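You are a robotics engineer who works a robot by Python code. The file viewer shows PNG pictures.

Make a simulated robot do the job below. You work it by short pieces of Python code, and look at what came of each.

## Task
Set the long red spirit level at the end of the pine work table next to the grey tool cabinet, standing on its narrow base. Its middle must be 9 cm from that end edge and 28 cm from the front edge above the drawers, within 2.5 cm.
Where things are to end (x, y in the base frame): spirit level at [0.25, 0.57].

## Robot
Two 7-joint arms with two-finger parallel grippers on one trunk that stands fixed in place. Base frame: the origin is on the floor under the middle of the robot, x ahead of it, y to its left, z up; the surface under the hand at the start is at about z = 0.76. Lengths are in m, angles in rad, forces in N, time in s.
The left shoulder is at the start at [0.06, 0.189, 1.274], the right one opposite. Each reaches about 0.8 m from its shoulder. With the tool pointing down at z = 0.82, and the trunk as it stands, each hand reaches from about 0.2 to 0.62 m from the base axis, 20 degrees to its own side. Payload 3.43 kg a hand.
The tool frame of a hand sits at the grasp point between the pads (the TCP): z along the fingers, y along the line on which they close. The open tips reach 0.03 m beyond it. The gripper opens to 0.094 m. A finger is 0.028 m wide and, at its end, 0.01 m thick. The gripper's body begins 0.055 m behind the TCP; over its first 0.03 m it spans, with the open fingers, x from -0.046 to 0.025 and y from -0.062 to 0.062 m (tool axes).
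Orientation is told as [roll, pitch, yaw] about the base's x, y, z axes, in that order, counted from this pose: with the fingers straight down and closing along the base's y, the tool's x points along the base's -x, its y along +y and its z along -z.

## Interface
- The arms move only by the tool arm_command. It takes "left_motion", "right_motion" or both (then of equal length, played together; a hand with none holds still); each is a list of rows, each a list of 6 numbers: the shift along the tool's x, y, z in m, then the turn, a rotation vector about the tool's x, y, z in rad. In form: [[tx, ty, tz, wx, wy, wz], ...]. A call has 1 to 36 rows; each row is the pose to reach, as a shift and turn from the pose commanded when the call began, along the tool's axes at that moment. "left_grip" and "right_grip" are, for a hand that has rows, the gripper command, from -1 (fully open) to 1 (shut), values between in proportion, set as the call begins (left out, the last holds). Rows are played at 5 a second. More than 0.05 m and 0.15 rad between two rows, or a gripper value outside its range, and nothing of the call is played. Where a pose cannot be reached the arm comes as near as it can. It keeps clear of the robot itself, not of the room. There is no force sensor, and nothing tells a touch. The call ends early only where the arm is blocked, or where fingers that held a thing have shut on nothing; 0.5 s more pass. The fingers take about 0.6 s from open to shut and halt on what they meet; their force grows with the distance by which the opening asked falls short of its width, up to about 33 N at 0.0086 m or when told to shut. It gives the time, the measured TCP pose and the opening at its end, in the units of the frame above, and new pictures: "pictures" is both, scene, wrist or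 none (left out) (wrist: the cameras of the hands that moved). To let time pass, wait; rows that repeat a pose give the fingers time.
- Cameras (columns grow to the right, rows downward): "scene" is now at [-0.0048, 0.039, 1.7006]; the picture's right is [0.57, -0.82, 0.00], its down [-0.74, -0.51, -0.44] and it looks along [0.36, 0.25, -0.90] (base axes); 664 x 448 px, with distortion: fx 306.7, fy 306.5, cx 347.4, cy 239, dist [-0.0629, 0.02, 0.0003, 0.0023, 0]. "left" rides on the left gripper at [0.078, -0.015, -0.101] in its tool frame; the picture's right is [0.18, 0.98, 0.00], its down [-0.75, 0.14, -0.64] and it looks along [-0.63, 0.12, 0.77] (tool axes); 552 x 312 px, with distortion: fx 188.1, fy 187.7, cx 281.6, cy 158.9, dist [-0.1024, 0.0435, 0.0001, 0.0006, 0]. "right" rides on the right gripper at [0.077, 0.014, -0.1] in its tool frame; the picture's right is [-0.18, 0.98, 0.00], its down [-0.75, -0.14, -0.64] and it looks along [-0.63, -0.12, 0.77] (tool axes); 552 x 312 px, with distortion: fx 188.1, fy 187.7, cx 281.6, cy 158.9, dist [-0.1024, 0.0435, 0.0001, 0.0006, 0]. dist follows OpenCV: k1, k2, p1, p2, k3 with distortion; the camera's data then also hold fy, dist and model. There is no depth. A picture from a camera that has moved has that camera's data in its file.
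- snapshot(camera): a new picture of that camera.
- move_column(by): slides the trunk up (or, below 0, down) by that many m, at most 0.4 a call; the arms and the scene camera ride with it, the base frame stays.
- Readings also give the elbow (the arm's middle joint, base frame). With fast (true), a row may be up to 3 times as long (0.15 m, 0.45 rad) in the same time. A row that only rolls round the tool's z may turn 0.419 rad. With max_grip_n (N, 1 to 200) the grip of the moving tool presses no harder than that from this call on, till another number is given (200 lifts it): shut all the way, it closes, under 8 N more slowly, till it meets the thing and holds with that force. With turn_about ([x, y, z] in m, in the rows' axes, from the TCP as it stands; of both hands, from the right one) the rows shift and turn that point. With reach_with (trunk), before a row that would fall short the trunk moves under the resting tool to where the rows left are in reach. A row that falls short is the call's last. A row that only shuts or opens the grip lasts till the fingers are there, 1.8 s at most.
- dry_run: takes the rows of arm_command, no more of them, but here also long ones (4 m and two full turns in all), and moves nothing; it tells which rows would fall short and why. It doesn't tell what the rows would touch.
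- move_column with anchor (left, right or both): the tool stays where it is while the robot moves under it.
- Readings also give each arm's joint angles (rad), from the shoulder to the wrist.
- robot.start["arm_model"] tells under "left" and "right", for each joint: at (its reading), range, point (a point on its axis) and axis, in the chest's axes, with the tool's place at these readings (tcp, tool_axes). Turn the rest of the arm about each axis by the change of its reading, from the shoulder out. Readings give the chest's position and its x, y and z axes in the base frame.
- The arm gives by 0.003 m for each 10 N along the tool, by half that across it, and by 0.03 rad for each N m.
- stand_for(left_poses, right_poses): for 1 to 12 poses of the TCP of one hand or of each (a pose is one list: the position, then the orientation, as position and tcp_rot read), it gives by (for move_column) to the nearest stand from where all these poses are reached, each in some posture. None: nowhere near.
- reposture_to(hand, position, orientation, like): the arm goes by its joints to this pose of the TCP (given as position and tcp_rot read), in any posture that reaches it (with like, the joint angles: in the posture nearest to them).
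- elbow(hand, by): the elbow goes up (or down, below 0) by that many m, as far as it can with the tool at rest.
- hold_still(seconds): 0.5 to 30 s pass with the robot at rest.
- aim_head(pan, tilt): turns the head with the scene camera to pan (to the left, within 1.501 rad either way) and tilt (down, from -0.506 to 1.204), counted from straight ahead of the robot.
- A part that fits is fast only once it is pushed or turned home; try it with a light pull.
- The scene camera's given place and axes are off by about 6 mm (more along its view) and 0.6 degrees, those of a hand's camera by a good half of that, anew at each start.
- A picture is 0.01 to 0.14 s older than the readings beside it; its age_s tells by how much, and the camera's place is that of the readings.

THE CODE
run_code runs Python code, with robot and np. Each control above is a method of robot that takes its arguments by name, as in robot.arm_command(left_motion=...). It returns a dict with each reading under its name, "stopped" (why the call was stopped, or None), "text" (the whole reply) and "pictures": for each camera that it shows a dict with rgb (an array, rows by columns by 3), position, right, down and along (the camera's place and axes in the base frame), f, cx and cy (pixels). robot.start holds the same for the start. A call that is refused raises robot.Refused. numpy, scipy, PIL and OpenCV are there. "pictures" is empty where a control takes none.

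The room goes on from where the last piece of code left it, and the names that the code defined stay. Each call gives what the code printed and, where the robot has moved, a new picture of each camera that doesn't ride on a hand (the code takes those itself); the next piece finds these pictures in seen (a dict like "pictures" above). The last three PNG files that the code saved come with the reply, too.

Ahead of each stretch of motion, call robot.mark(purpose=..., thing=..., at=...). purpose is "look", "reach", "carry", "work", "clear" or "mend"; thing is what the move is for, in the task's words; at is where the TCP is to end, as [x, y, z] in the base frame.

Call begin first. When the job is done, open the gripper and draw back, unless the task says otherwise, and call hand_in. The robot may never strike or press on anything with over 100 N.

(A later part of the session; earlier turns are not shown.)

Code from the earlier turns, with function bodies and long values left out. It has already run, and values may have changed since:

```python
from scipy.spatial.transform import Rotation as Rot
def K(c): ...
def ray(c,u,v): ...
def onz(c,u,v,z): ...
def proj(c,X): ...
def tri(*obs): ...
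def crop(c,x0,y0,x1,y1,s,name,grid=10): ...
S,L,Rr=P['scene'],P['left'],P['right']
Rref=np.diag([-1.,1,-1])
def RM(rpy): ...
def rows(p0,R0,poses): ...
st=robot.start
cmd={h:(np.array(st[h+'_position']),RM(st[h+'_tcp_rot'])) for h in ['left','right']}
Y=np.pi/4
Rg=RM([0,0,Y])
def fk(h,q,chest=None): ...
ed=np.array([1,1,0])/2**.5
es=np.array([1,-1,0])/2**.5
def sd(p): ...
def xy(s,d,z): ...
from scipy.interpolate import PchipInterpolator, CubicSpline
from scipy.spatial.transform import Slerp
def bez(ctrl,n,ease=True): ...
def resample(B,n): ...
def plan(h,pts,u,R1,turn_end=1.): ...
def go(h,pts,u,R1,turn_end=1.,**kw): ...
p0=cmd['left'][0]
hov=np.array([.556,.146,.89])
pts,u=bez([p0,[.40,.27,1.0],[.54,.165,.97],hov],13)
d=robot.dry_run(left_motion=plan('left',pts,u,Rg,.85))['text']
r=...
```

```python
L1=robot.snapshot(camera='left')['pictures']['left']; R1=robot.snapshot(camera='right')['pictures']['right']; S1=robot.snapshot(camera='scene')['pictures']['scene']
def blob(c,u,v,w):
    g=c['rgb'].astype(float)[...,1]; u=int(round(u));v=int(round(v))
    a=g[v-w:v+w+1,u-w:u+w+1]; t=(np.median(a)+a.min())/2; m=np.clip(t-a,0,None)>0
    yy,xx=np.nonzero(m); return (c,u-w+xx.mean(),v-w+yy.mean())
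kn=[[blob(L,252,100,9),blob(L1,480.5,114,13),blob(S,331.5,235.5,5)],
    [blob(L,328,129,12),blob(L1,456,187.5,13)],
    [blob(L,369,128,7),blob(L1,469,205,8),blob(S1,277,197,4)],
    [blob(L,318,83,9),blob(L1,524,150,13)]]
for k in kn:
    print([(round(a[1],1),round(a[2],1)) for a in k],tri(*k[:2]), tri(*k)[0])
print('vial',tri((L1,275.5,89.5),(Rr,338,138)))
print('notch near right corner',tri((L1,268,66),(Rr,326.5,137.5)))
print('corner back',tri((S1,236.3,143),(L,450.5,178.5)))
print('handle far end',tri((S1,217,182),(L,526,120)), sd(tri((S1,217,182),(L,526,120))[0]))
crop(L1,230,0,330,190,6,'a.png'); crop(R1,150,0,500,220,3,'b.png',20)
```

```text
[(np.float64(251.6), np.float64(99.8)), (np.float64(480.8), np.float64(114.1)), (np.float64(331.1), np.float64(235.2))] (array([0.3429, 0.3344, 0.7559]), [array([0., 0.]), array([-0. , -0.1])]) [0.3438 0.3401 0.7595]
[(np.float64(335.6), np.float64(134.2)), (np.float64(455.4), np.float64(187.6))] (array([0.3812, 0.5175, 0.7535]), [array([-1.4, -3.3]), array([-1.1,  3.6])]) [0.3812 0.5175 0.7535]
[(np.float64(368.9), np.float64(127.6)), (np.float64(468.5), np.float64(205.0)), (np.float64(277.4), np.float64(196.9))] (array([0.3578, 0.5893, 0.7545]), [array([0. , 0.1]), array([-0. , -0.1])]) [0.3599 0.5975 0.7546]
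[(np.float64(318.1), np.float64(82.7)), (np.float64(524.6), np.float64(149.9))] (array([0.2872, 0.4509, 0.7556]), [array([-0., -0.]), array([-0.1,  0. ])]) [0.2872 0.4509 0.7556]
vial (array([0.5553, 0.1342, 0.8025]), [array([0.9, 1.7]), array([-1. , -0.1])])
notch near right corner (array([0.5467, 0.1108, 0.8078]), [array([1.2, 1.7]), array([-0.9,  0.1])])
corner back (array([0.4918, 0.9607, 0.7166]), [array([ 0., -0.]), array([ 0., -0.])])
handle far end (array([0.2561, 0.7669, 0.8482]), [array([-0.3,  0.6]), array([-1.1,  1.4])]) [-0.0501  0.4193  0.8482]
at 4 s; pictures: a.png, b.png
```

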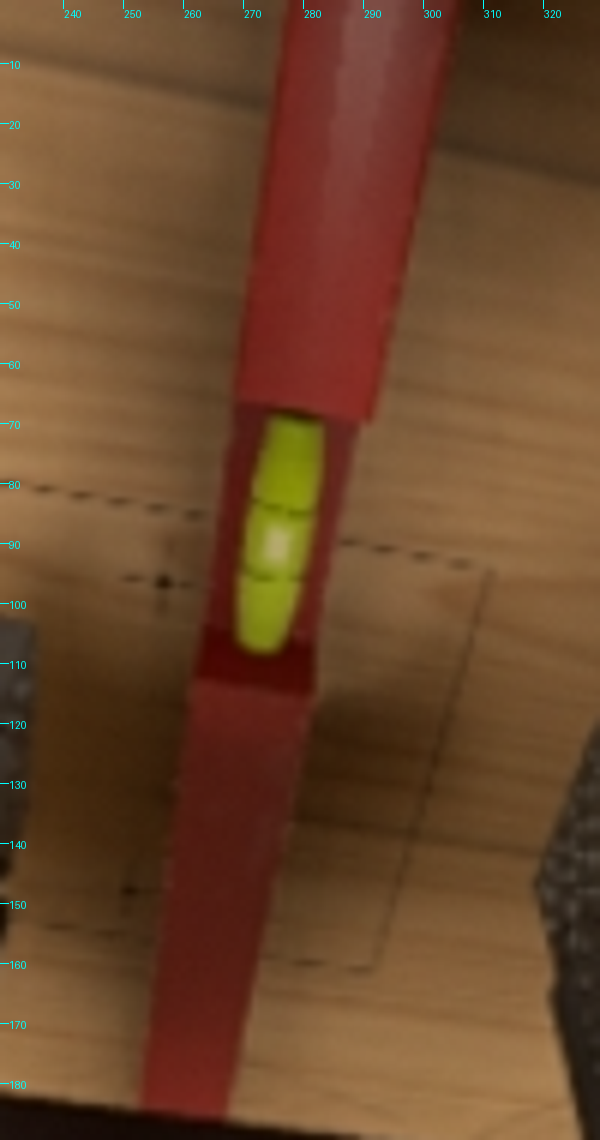

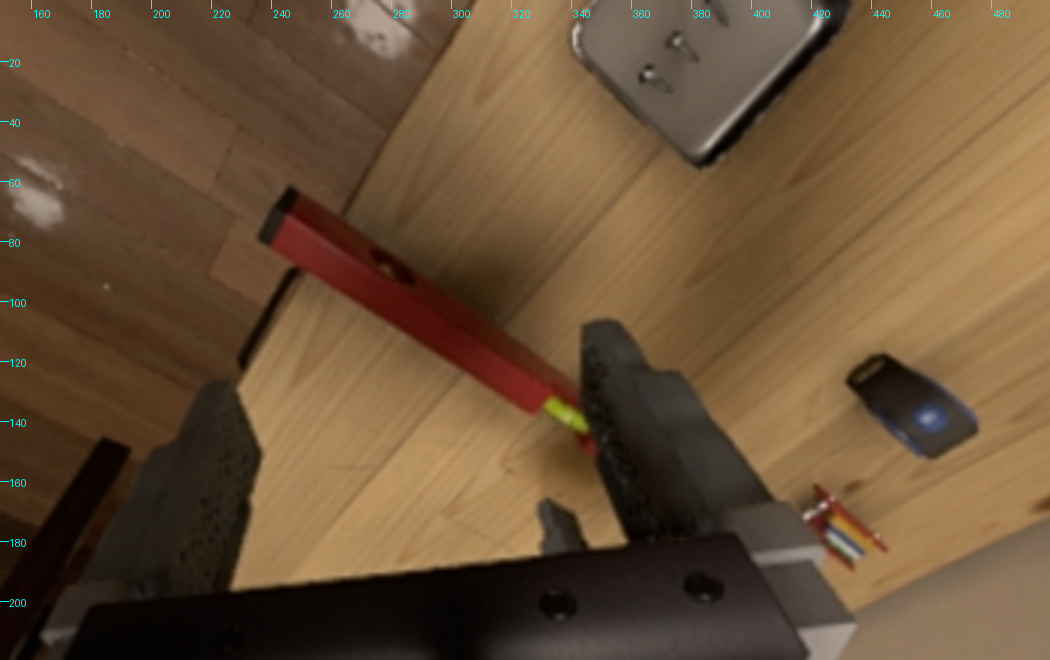

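```python
for z in [.806,.811]:
    C=np.array([onz(L1,u,v,z) for u,v in [(268,66),(291.5,69.7),(261.3,112.5),(281.8,115.3)]])
    A=np.array([onz(L1,u,v,z) for u,v in [(276.5,0),(306.3,0),(252.5,182),(267.3,184)]])
    print(z,'notch',C,C.mean(0))
    print([np.degrees(np.arctan2(*(A[i+2]-A[i])[1::-1])) for i in (0,1)], [sd(a) for a in A])
b=onz(L,73.5,95.5,.756); print('bottom near',b)
for z in [.801,.806,.811,.816]: print(z,onz(L,45.5,106,z))
# finger check of the camera
p,R=np.array(r['left_position']),RM(r['left_tcp_rot'])
print('tips',proj(L1,[p+R@np.array([x,y,.03]) for y in(-.0354,.0354) for x in (.014,-.014)]))
z=.756
for n,u,v,zz in [('drill base',297.5,174.5,z),('drill base',307.5,166,z),('drill base',284.5,165,z),('bit',317,154.5,.91),('bit',317,154.5,.94),('bit',317,154.5,.97),('drill back',275,122,.94),('tape',361,185,z),('tape',354,170,.80),('tape',366,170,.8),('hexkeys',383,163,z),('tray',353,268,z),('tray',373,235,z),('corner',241,303,z),('corner',236.3,143,z)]:
    print(n,sd(onz(S1,u,v,zz)))
print('goal',sd(np.array([.25,.57,0])),'start',sd(C.mean(0)),'right hand',sd(cmd['right'][0]))
for c,u,v in [(L,139,50),(L,96,104),(L,178,0),(L,432.5,0),(L,440,75),(L,450.5,178.5)]: print(sd(onz(c,u,v,z)))
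crop(L1,200,90,360,200,6,'a.png')
```

```text
0.806 notch [[0.547  0.1092 0.806 ]
 [0.5309 0.1243 0.806 ]
 [0.5813 0.143  0.806 ]
 [0.5651 0.1582 0.806 ]] [0.5561 0.1337 0.806 ]
[np.float64(45.027538159942345), np.float64(44.7243554980459)] [array([0.6212, 0.1102, 0.806 ]), array([0.5985, 0.1059, 0.806 ]), array([0.6211, 0.3189, 0.806 ]), array([0.5995, 0.319 , 0.806 ])]
0.811 notch [[0.546  0.1085 0.811 ]
 [0.5304 0.1231 0.811 ]
 [0.5795 0.1413 0.811 ]
 [0.5637 0.1561 0.811 ]] [0.5549 0.1323 0.811 ]
[np.float64(45.02753815994236), np.float64(44.7243554980459)] [array([0.6211, 0.1103, 0.811 ]), array([0.599 , 0.1062, 0.811 ]), array([0.621 , 0.3133, 0.811 ]), array([0.6   , 0.3135, 0.811 ])]
bottom near [ 0.394  -0.0149  0.756 ]
0.801 [ 0.3988 -0.0208  0.801 ]
0.806 [ 0.3954 -0.0145  0.806 ]
0.811 [ 0.392  -0.0081  0.811 ]
0.816 [ 0.3886 -0.0017  0.816 ]
tips [[238.5558 106.8199]
 [237.0329 137.7849]
 [329.6749 122.3341]
 [318.8444 150.1829]]
drill base [0.2238 0.4741 0.756 ]
drill base [0.2665 0.5079 0.756 ]
drill base [0.1784 0.5297 0.756 ]
bit [0.3059 0.4219 0.91  ]
bit [0.305  0.3953 0.94  ]
bit [0.3041 0.3687 0.97  ]
drill back [0.1819 0.5663 0.94  ]
tape [0.4532 0.3818 0.756 ]
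tape [0.4332 0.4215 0.8   ]
tape [0.4766 0.4136 0.8   ]
hexkeys [0.5585 0.4693 0.756 ]
tray [0.3622 0.0626 0.756 ]
tray [0.4524 0.1689 0.756 ]
corner [-0.0061  0.0098  0.756 ]
corner [-0.0084  0.6828  0.756 ]
goal [0.0849 0.2758 0.    ] start [0.61   0.1818 0.811 ] right hand [0.566  0.0222 1.0128]
[ 0.4169 -0.0051  0.756 ]
[ 0.5839 -0.0044  0.756 ]
[ 0.307  -0.0067  0.756 ]
[0.0004 0.2044 0.756 ]
[-0.0003  0.3283  0.756 ]
[0.0009 0.6588 0.756 ]
at 4 s; pictures: a.png
```

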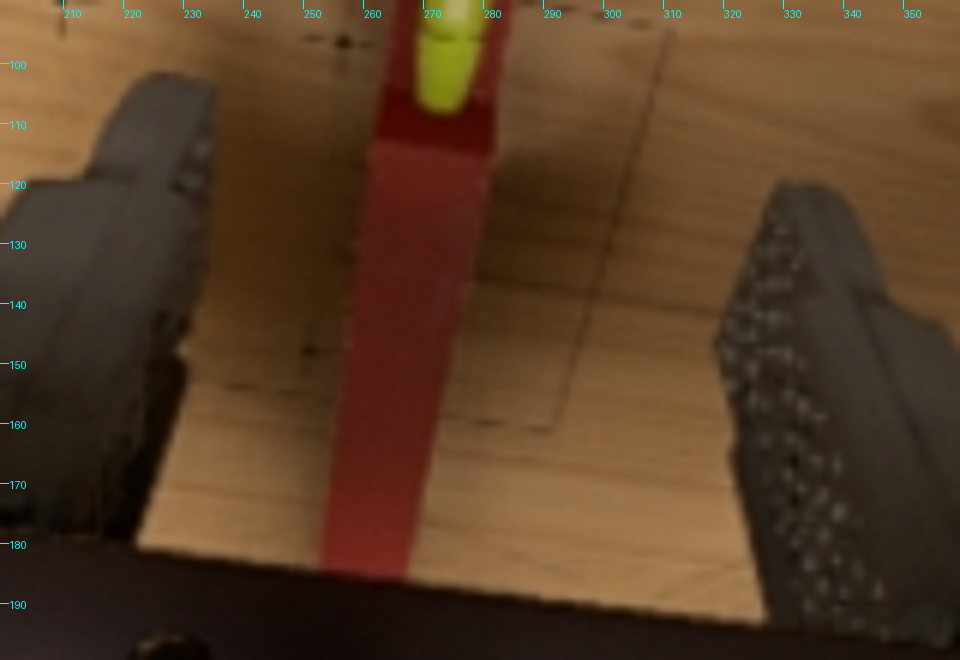

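```python
G=np.array([.5562,.1358,.798])
pts,u=bez([cmd['left'][0],G+[0,0,.05],G],6)
d=robot.dry_run(left_motion=plan('left',pts,u,Rg))['text']; print(d)
if 'every row' in d:
    robot.mark(purpose='reach',thing='long red spirit level',at=G.tolist())
    r=go('left',pts,u,Rg,pictures='wrist')
    crop(r['pictures']['left'],0,0,552,312,2,'a.png',20)
    if r['stopped'] is None and np.linalg.norm(np.array(r['left_position'])-G)<.004:
        r=robot.arm_command(left_motion=[[0]*6],left_grip=1,pictures='wrist'); print(r['text'])
        L2=r['pictures']['left']; rg=r
        crop(L2,0,0,552,312,2,'b.png',20)
        R2=robot.snapshot(camera='right')['pictures']['right']; crop(R2,150,0,500,220,3,'c.png',20)
```

```text
every row is in reach
time_s: 5.2
left_position: [0.5568, 0.136, 0.7991]
left_tcp_rot: [-0.001, -0.001, 0.784]
left_finger_gap: 0.0708
left_joint angles: [-0.108, 1.576, 0.264, 0.642, -0.002, 0.656, 0.894]
left_elbow: [0.361, 0.1571, 1.1979]
right_position: [0.4108, 0.05, 1.0131]
right_tcp_rot: [-0.002, 0.0, -0.001]
right_finger_gap: 0.094
right_joint angles: [-0.602, 0.609, 0.578, 1.403, -0.002, 0.552, 0.602]
right_elbow: [0.2647, -0.0474, 1.433]
left joints allow a turn about the tool's z of: [3.84, -2.094]
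trunk travel left (down, up): [-0.846, 0.144]
chest position: [0.0031, 0.0005, 1.273]
chest axes: [[1.0, 0.0, -0.0023], [0.0, 1.0, -0.0006], [0.0023, 0.0006, 1.0]]
head pan, tilt: [0.606, 1.119]
time_s: 5.7
left_position: [0.5572, 0.1359, 0.799]
left_tcp_rot: [-0.001, -0.001, 0.784]
left_finger_gap: 0.0263
left_joint angles: [-0.108, 1.583, 0.258, 0.635, -0.002, 0.663, 0.894]
left_elbow: [0.3629, 0.1569, 1.2011]
right_position: [0.4106, 0.0501, 1.0132]
right_tcp_rot: [-0.002, 0.0, -0.001]
right_finger_gap: 0.094
right_joint angles: [-0.602, 0.611, 0.576, 1.403, -0.002, 0.552, 0.602]
right_elbow: [0.2647, -0.0474, 1.433]
left joints allow a turn about the tool's z of: [3.84, -2.094]
trunk travel left (down, up): [-0.846, 0.144]
chest position: [0.0027, 0.0005, 1.273]
chest axes: [[1.0, 0.0, -0.002], [0.0, 1.0, -0.0006], [0.002, 0.0006, 1.0]]
head pan, tilt: [0.606, 1.119]
at 6 s; pictures: scene, a.png, b.png, c.png
```

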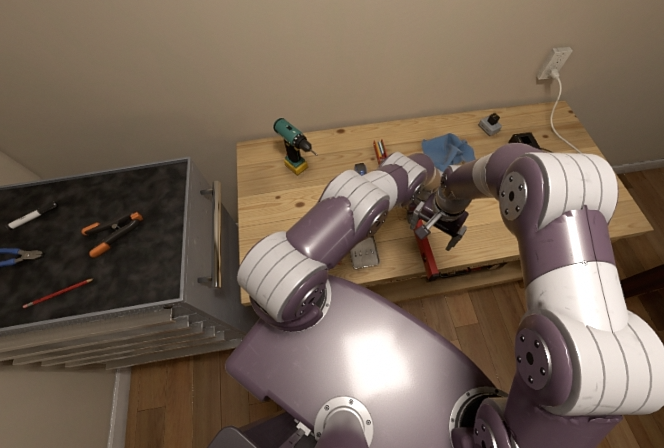

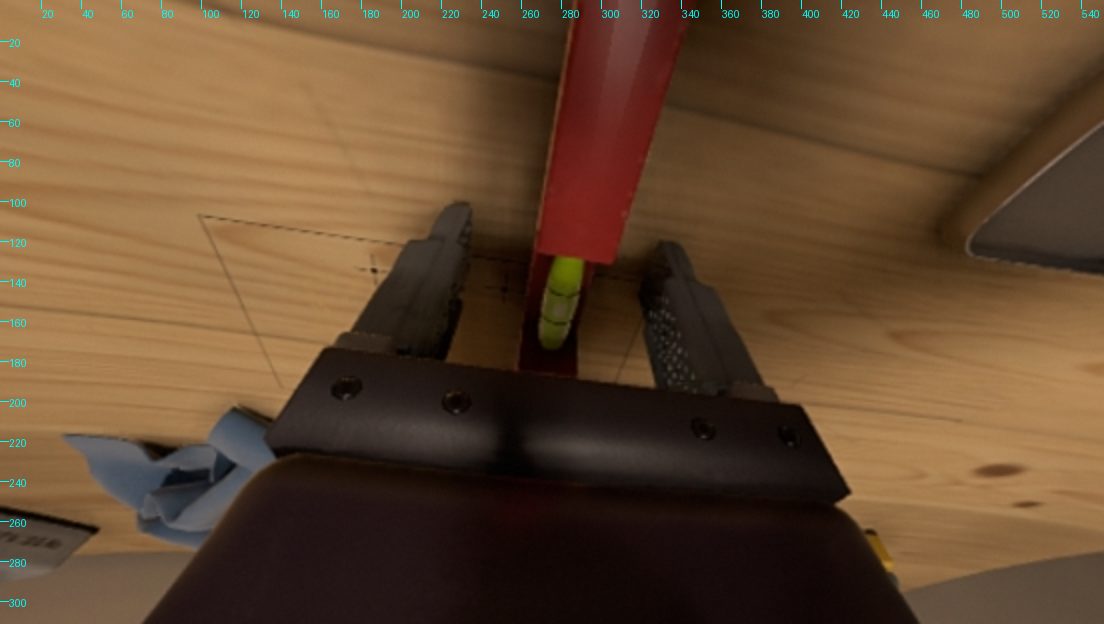

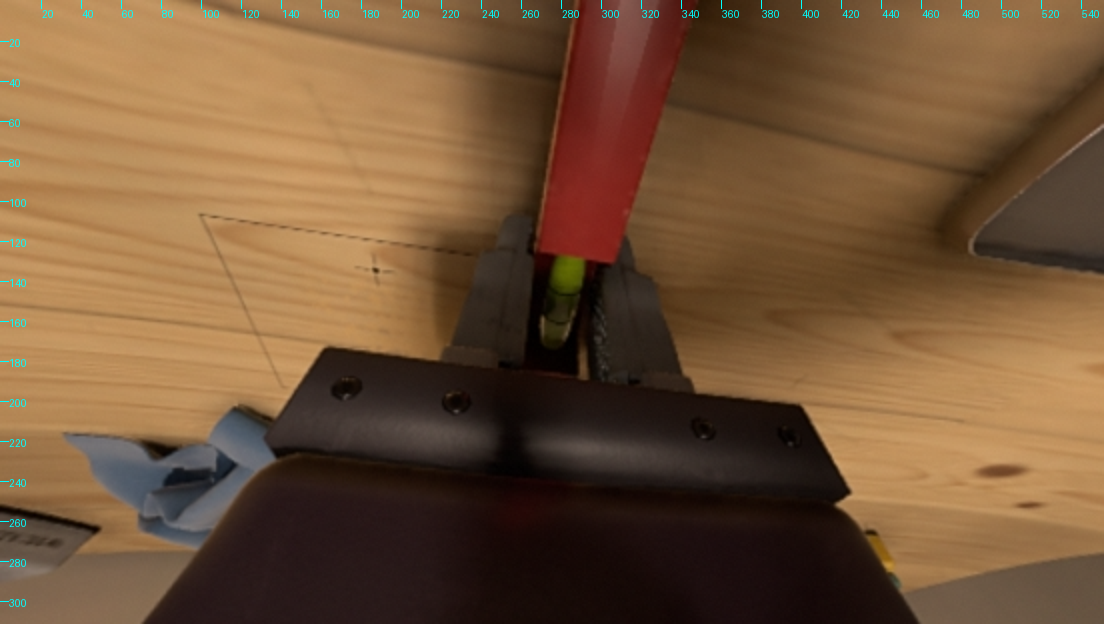

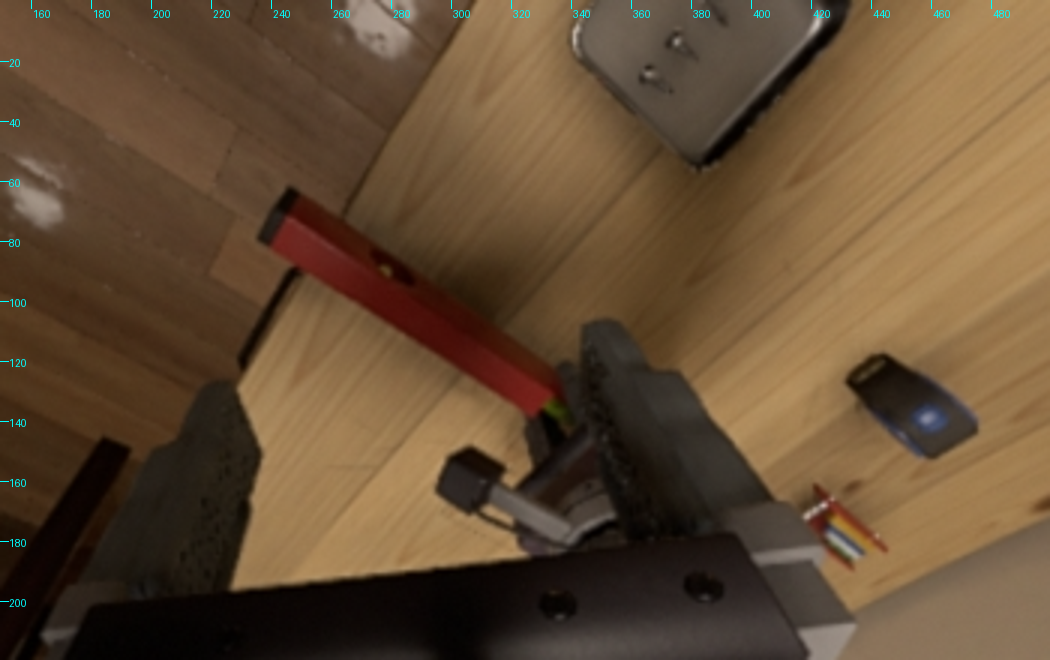

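```python
L2=robot.snapshot(camera='left')['pictures']['left']; crop(L2,180,60,380,210,5,'a.png')
print('notch corners',tri((L1,268,66),(L2,268,125)),tri((L1,291.5,69.7),(L2,307,130.5)))
print('body test',robot.dry_run(left_motion=rows(*cmd['left'],[(G+[0,0,.09],Rg),([.35,.3,.88],Rg),([.2,.2,.87],Rg),([.17,.14,.86],RM([0,0,1.9])),([.13,.13,.86],RM([0,0,2.0]))]))['text'])
goal=np.array([.251,.569,.798]); sg=sd(goal); s0=sd(G); print(s0,sg)
W=np.array([s0,[s0[0]-.002,s0[1],.835],[.585,.18,.878],[.50,.168,.892],[.41,.138,.888],[.31,.122,.875],[.21,.15,.862],[.125,.225,.848],[sg[0],sg[1],.822]])
t=np.r_[0,np.cumsum(np.linalg.norm(np.diff(W,axis=0),axis=1))]
B=np.array([xy(*w) for w in PchipInterpolator(t,W)(np.linspace(0,t[-1],600))])
pts,u=resample(B,24)
print(np.array([sd(p) for p in pts]))
print(robot.dry_run(left_motion=plan('left',pts,u,Rg))['text'])
print('with 2 cm nearer:',robot.dry_run(left_motion=plan('left',pts-.02*ed,u,Rg))['text'])
crop(R2,420,100,490,170,10,'b.png')
print('tape front',sd(tri((S,361.5,184),(Rr,438,122))[0]),'tape top',sd(tri((S,361,173),(Rr,459,139))[0]))
```

```text
notch corners (array([0.5456, 0.1078, 0.8144]), [array([-0.3, -0. ]), array([ 0.4, -0. ])]) (array([0.5303, 0.1223, 0.8144]), [array([-0.3,  0.1]), array([ 0.5, -0.1])])
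body test left hand would fall short: row 4, 5 (row 4: the arm would meet the robot's body; short by 0.062 m and 1.012 rad; the last pose is in reach with the trunk moved by 0.05 m; with reach_with the robot looks for a place from which the rows are in reach)
[0.6084 0.1853 0.798 ] [0.0863 0.2758 0.798 ]
[[0.6084 0.1853 0.8026]
 [0.6079 0.1853 0.8164]
 [0.6058 0.1852 0.8392]
 [0.594  0.1821 0.8688]
 [0.5673 0.1773 0.884 ]
 [0.5359 0.1735 0.8897]
 [0.5042 0.1688 0.892 ]
 [0.4733 0.1602 0.8915]
 [0.4433 0.1486 0.8901]
 [0.4128 0.1387 0.8882]
 [0.3816 0.1317 0.8852]
 [0.3503 0.1256 0.8809]
 [0.3187 0.1222 0.8762]
 [0.287  0.124  0.8721]
 [0.2561 0.1318 0.8682]
 [0.2262 0.1429 0.8643]
 [0.1974 0.1567 0.8603]
 [0.172  0.176  0.857 ]
 [0.1492 0.1985 0.8536]
 [0.1278 0.2219 0.8488]
 [0.1079 0.2454 0.8397]
 [0.0954 0.2622 0.8303]
 [0.0885 0.2724 0.8241]
 [0.0863 0.2758 0.822 ]]
every row is in reach
with 2 cm nearer: every row is in reach
tape front [0.4601 0.4079 0.7238] tape top [0.4589 0.4138 0.7886]
at 6 s; pictures: scene, a.png, b.png
```

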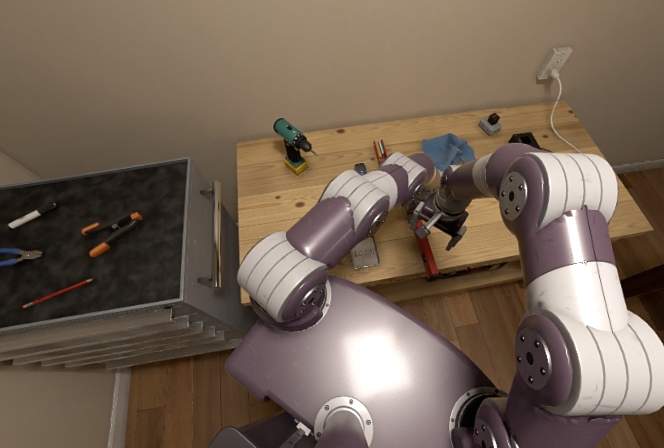

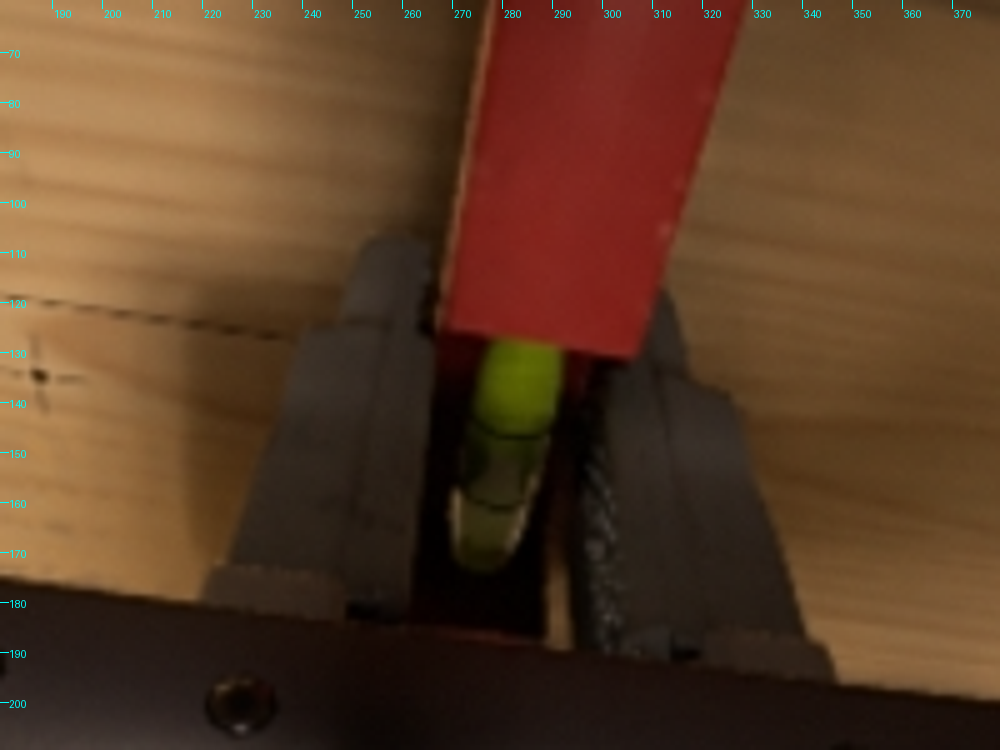

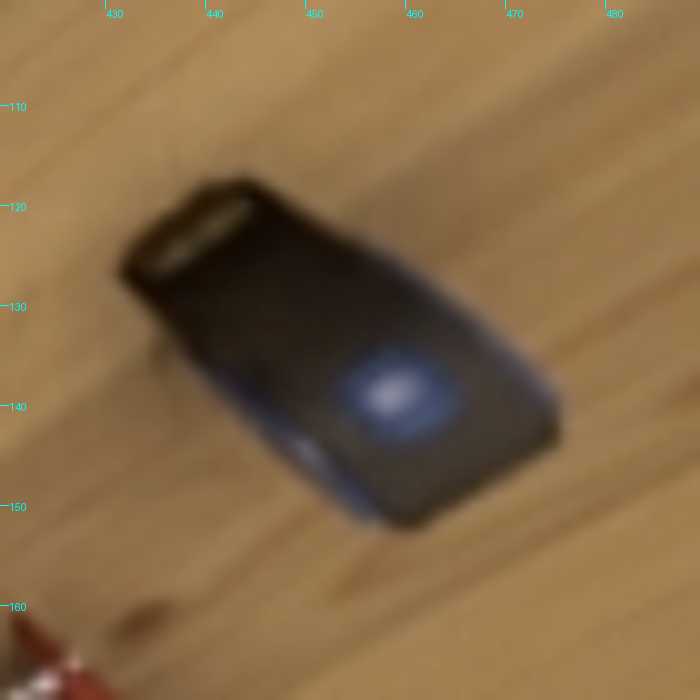

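```python
rs=robot.snapshot(camera='left'); L2=rs['pictures']['left']; print({k:v for k,v in rs.items() if k!='pictures'})
p,R=np.array(rg['left_position']),RM(rg['left_tcp_rot'])
def ontool(c,u,v,x,p,R):
    o=R.T@(c['position']-p); d=R.T@ray(c,u,v); return o+d*(x-o[0])/d[0]
for u_,v_ in [(262.5,172),(266.5,130),(302,183),(299,142),(220,180),(346,194)]: print(ontool(L2,u_,v_,.014,p,R))
for u_,v_ in [(268,125),(307,130.5)]: print(R.T@(onz(L2,u_,v_,.8144)-p))
a=rg['pictures']['left']; print(a['age_s'])
def bright(c): 
    d=dict(c); d['rgb']=(255*(c['rgb']/255.)**.55).astype(np.uint8); return d
crop(bright(a),210,90,360,200,7,'a.png'); crop(bright(L2),210,90,360,200,7,'b.png')
crop(bright(robot.snapshot(camera='right')['pictures']['right']),300,110,360,170,14,'c.png')
```

```text
{'stopped': None, 'text': 'taken', 'taken': ''}
[ 0.014  -0.0114 -0.0365]
[ 0.014  -0.0119  0.0022]
[ 0.014   0.0079 -0.0404]
[ 0.014   0.009  -0.0058]
[ 0.014  -0.0297 -0.0451]
[ 0.014   0.0298 -0.0441]
[ 0.028  -0.0119 -0.0154]
[ 0.0285  0.0091 -0.0154]
0.109
at 6 s; pictures: a.png, b.png, c.png
```

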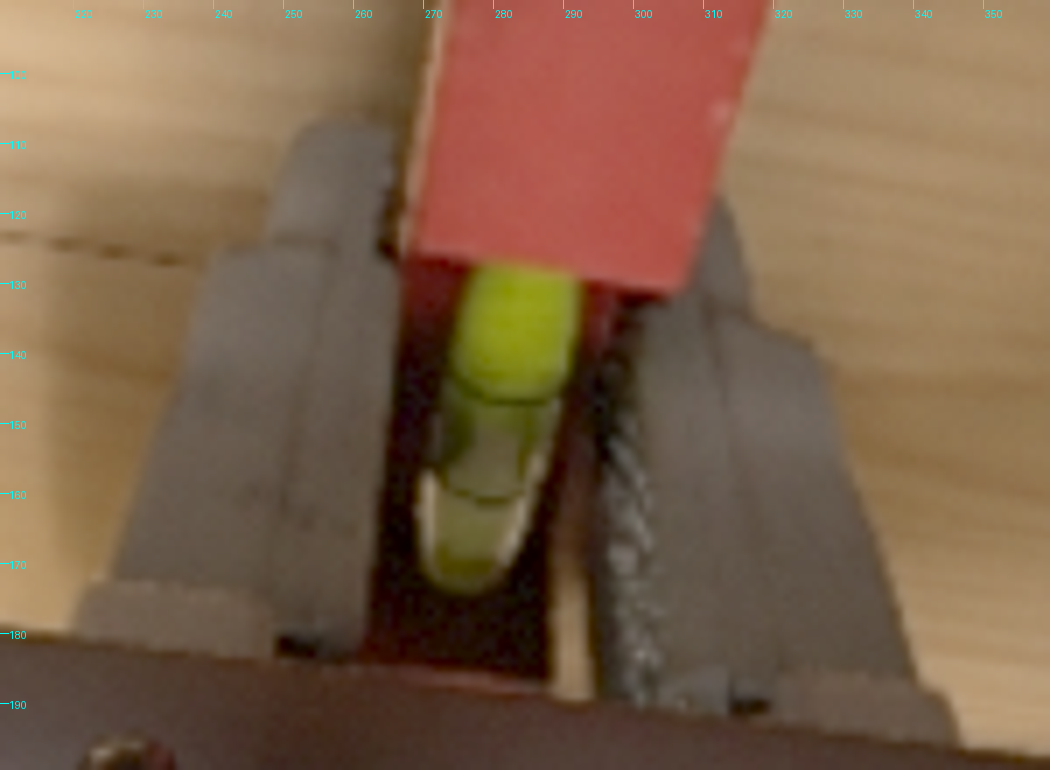

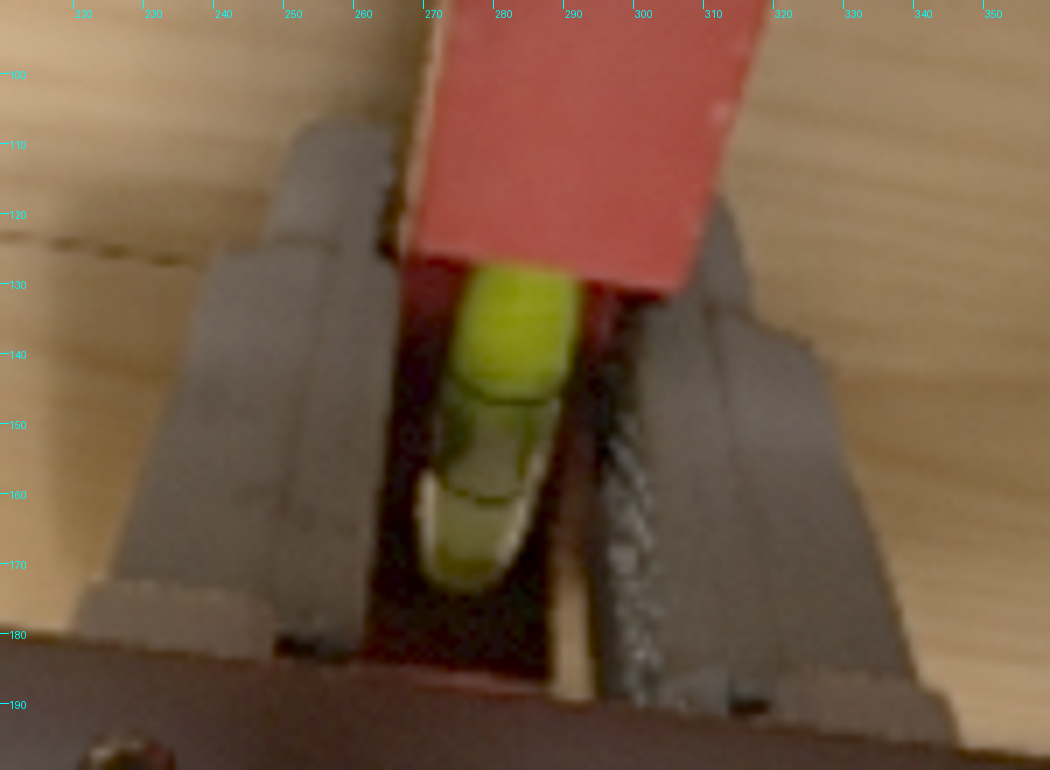

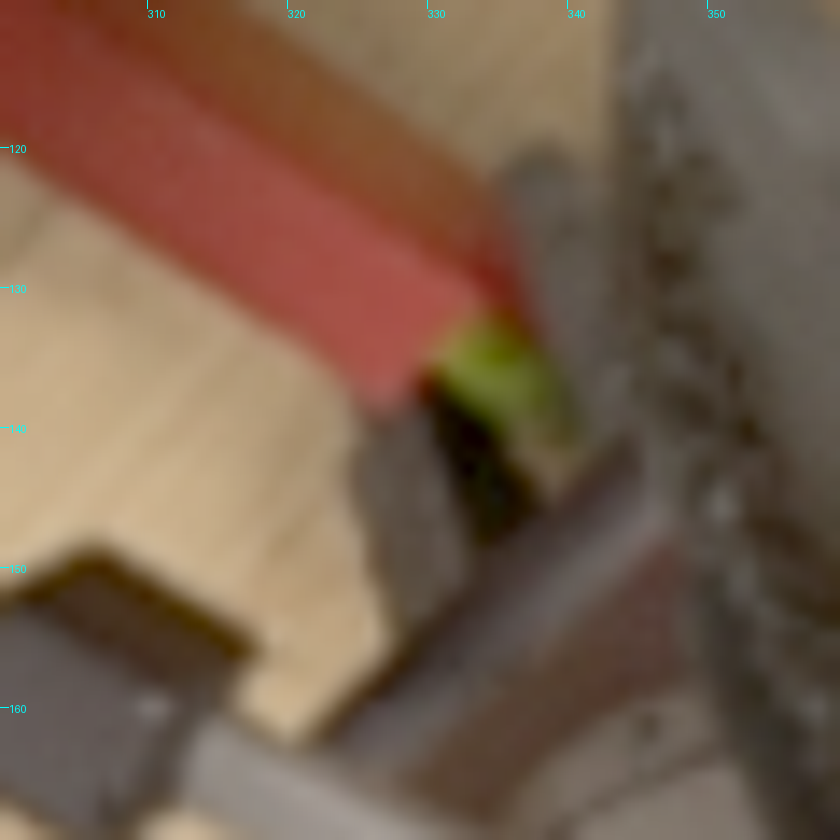

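```python
bt=robot.dry_run(left_motion=rows(*cmd['left'],[(G+[0,0,.09],Rg),([.35,.3,.88],Rg),([.2,.2,.87],Rg),([.195,.195,.80],Rg),([.195,.195,.73],Rg)]))['text']; print(bt)
if 'every row' in bt:
    robot.mark(purpose='carry',thing='long red spirit level',at=goal.tolist())
    r=go('left',pts,u,Rg,pictures='both')
    L3,S3=r['pictures']['left'],r['pictures']['scene']
    crop(L3,0,0,552,312,2,'a.png',20); crop(S3,200,80,420,320,4,'b.png'); crop(bright(L3),210,90,360,200,7,'c.png')
```

```text
every row is in reach
time_s: 7.9
left_position: [0.4697, 0.1988, 0.8957]
left_tcp_rot: [0.073, 0.006, 0.755]
left_finger_gap: 0.0266
left_joint angles: [-0.003, 0.932, 0.595, 1.243, -0.12, 0.428, 0.869]
left_elbow: [0.3471, 0.1847, 1.3451]
right_position: [0.4022, 0.0541, 1.0126]
right_tcp_rot: [0.007, 0.016, 0.05]
right_finger_gap: 0.0933
right_joint angles: [-0.616, 0.597, 0.583, 1.421, 0.019, 0.55, 0.552]
right_elbow: [0.2618, -0.0465, 1.4344]
left joints allow a turn about the tool's z of: [3.84, -2.094]
trunk travel left (down, up): [-0.846, 0.144]
chest position: [0.0036, 0.0016, 1.274]
chest axes: [[1.0, 0.0004, -0.0035], [-0.0004, 1.0, -0.0002], [0.0035, 0.0002, 1.0]]
head pan, tilt: [0.606, 1.119]
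stopped in row 9 (right hand): the arm was blocked; the commanded pose is now the measured one
at 8 s; pictures: scene, a.png, b.png, c.png
```

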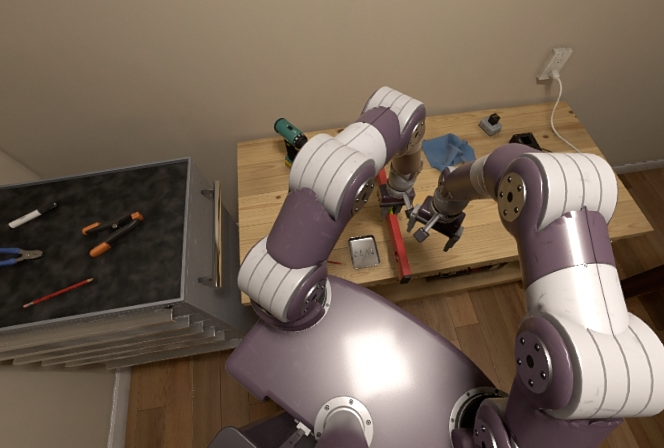

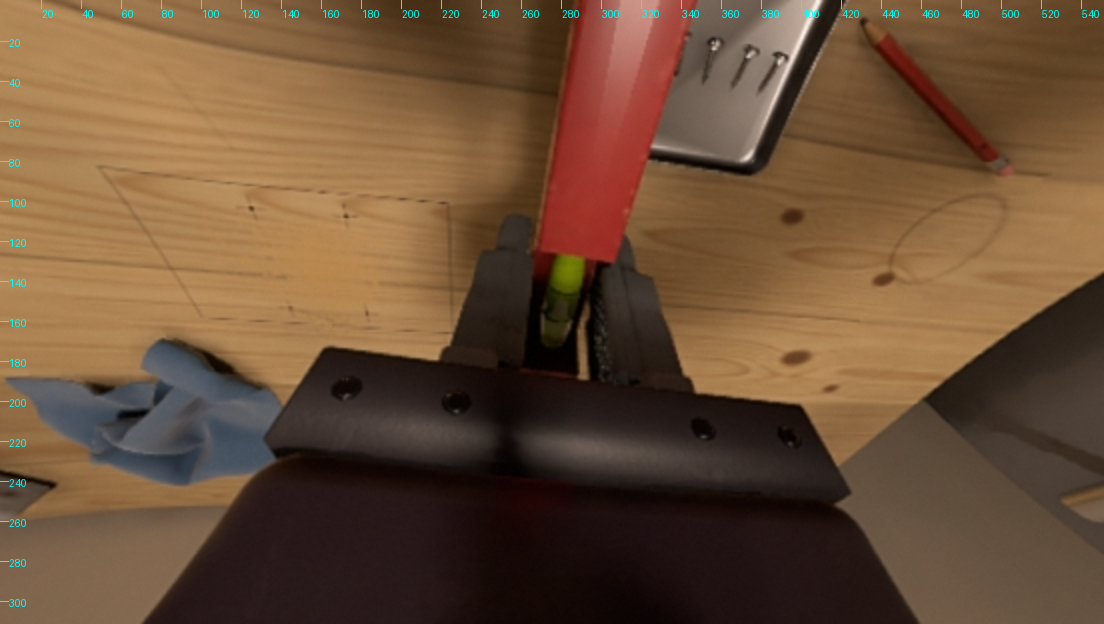

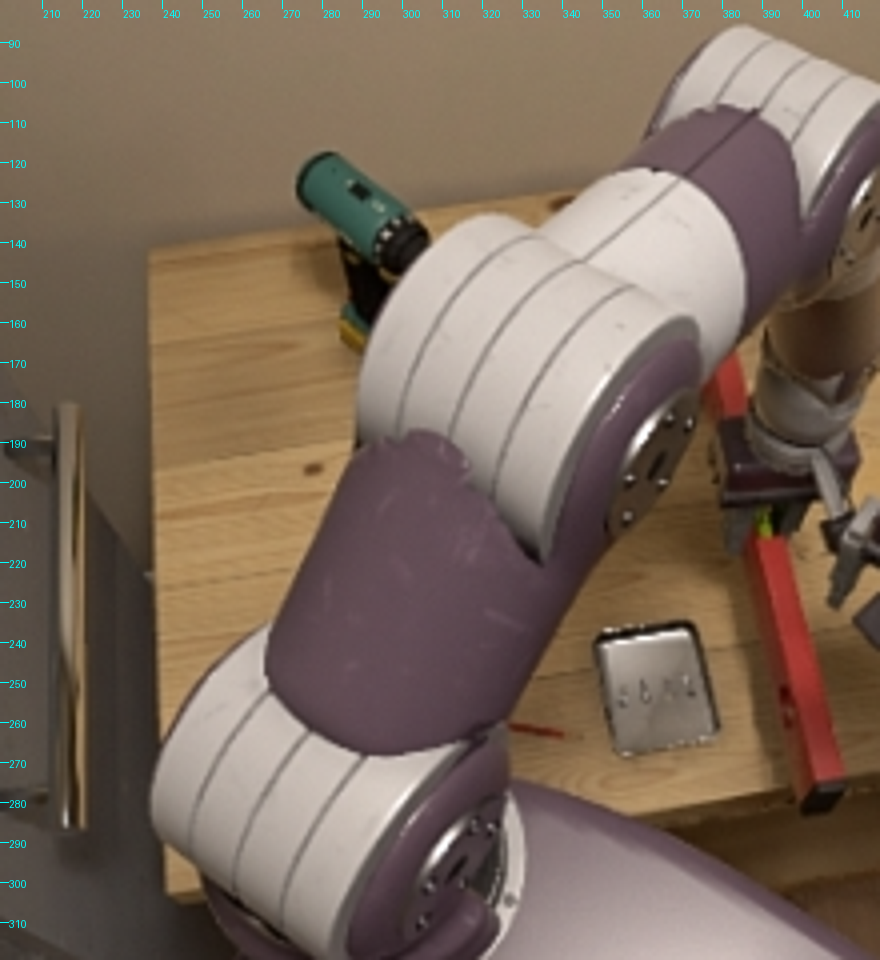

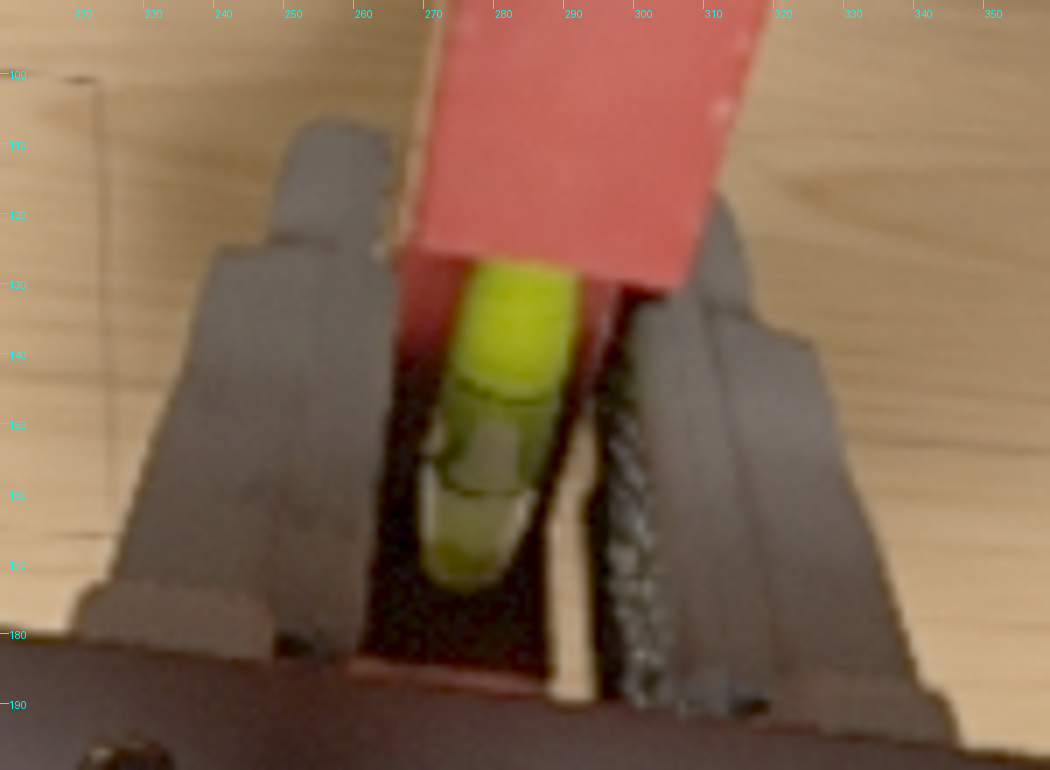

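```python
rb=r
S3=robot.snapshot(camera='scene')['pictures']['scene']; R3=robot.snapshot(camera='right')['pictures']['right']; L3=robot.snapshot(camera='left')['pictures']['left']
crop(bright(S3),375,170,475,260,10,'a.png'); crop(bright(R3),200,30,480,230,4,'b.png')
pr,RR=np.array(rb['right_position']),RM(rb['right_tcp_rot'])
print('left cam',L3['position'],'in right tool',RR.T@(L3['position']-pr),proj(S3,L3['position']),proj(R3,L3['position']))
print(rb['pictures']['left']['position'],rb['pictures']['left']['along'],L3['along'])
print('right cam',R3['position'],pr+RR@np.array([.077,.014,-.1]))
print('finger tip',pr+RR@np.array([0,.052,.03]))
```

```text
left cam [0.4302 0.1289 0.9947] in right tool [-0.032   0.0732  0.0179] [[412.1763 216.3956]] [[374.2893 158.1395]]
[0.4302 0.1289 0.9947] [ 0.3353  0.5562 -0.7604] [ 0.3353  0.5562 -0.7604]
right cam [0.3242 0.0648 1.1146] [0.3262 0.0636 1.1139]
finger tip [0.3991 0.1062 0.983 ]
at 8 s; pictures: a.png, b.png
```

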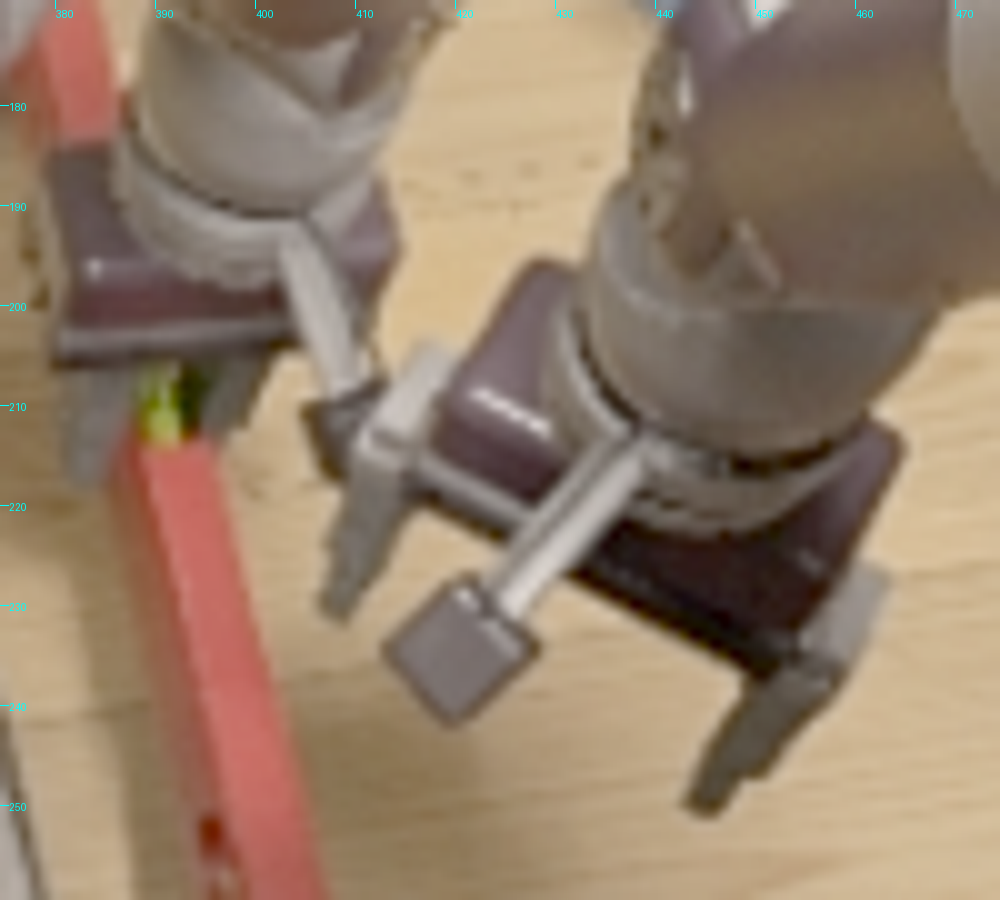

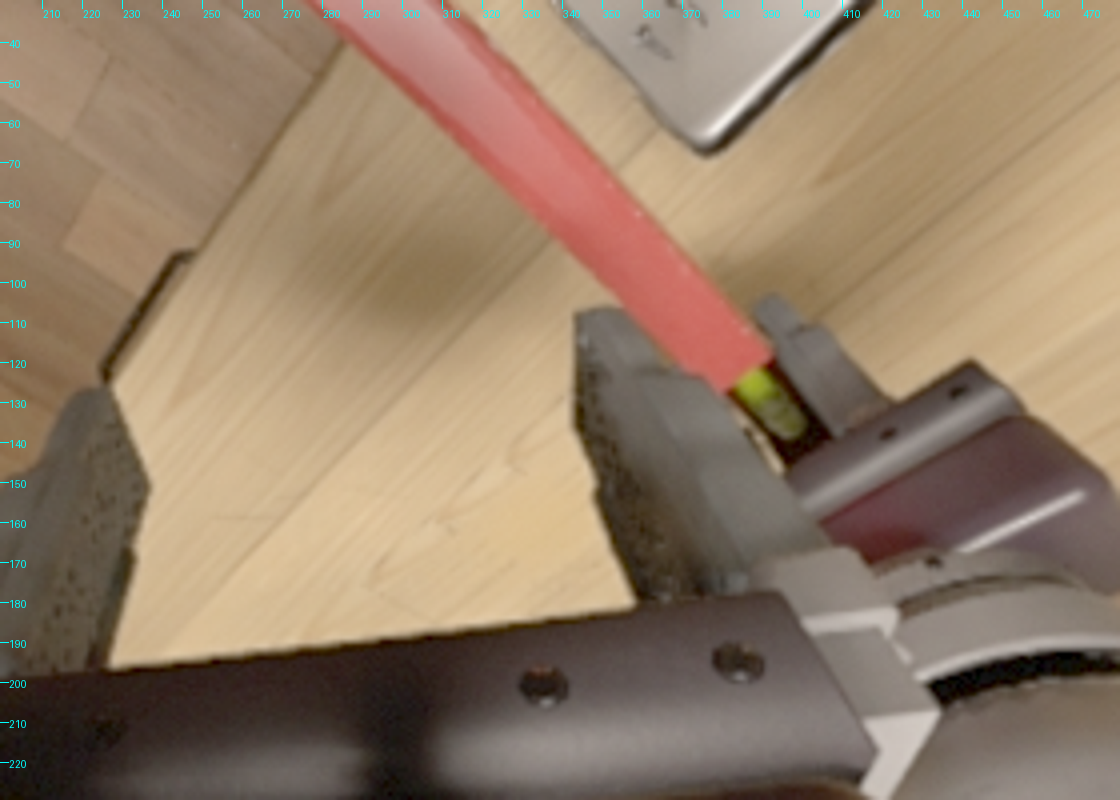

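```python
cmd['right']=(pr,RR); cmd['left']=(np.array(rb['left_position']),RM(rb['left_tcp_rot']))
park=np.array([.37,-.09,1.07])
ptsr,ur=bez([pr,pr+[-.035,-.035,.02],park],7)
Rp=RM([0,0,0])
d=robot.dry_run(right_motion=plan('right',ptsr,ur,Rp))['text']; print(d)
if 'every row' in d:
    robot.mark(purpose='mend',thing='right hand out of the way of the long red spirit level',at=park.tolist())
    r=go('right',ptsr,ur,Rp,pictures='wrist')
    crop(r['pictures']['right'],0,0,552,312,2,'a.png',20)
    crop(robot.snapshot(camera='left')['pictures']['left'],0,0,552,312,2,'b.png',20)
```

```text
every row is in reach
time_s: 10.3
left_position: [0.4707, 0.1977, 0.8952]
left_tcp_rot: [0.086, 0.003, 0.767]
left_finger_gap: 0.0266
left_joint angles: [-0.01, 0.939, 0.592, 1.234, -0.14, 0.44, 0.904]
left_elbow: [0.3476, 0.1848, 1.339]
right_position: [0.3673, -0.0885, 1.0733]
right_tcp_rot: [-0.001, -0.001, 0.001]
right_finger_gap: 0.0941
right_joint angles: [-0.316, 0.182, 0.677, 1.833, -0.003, 0.445, 0.319]
right_elbow: [0.223, -0.1359, 1.5058]
right joints allow a turn about the tool's z of: [2.618, -3.316]
trunk travel left (down, up): [-0.846, 0.144]
chest position: [0.0035, 0.0021, 1.2745]
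chest axes: [[1.0, 0.0, -0.0023], [0.0, 1.0, -0.0004], [0.0023, 0.0004, 1.0]]
head pan, tilt: [0.606, 1.119]
at 10 s; pictures: scene, a.png, b.png
```

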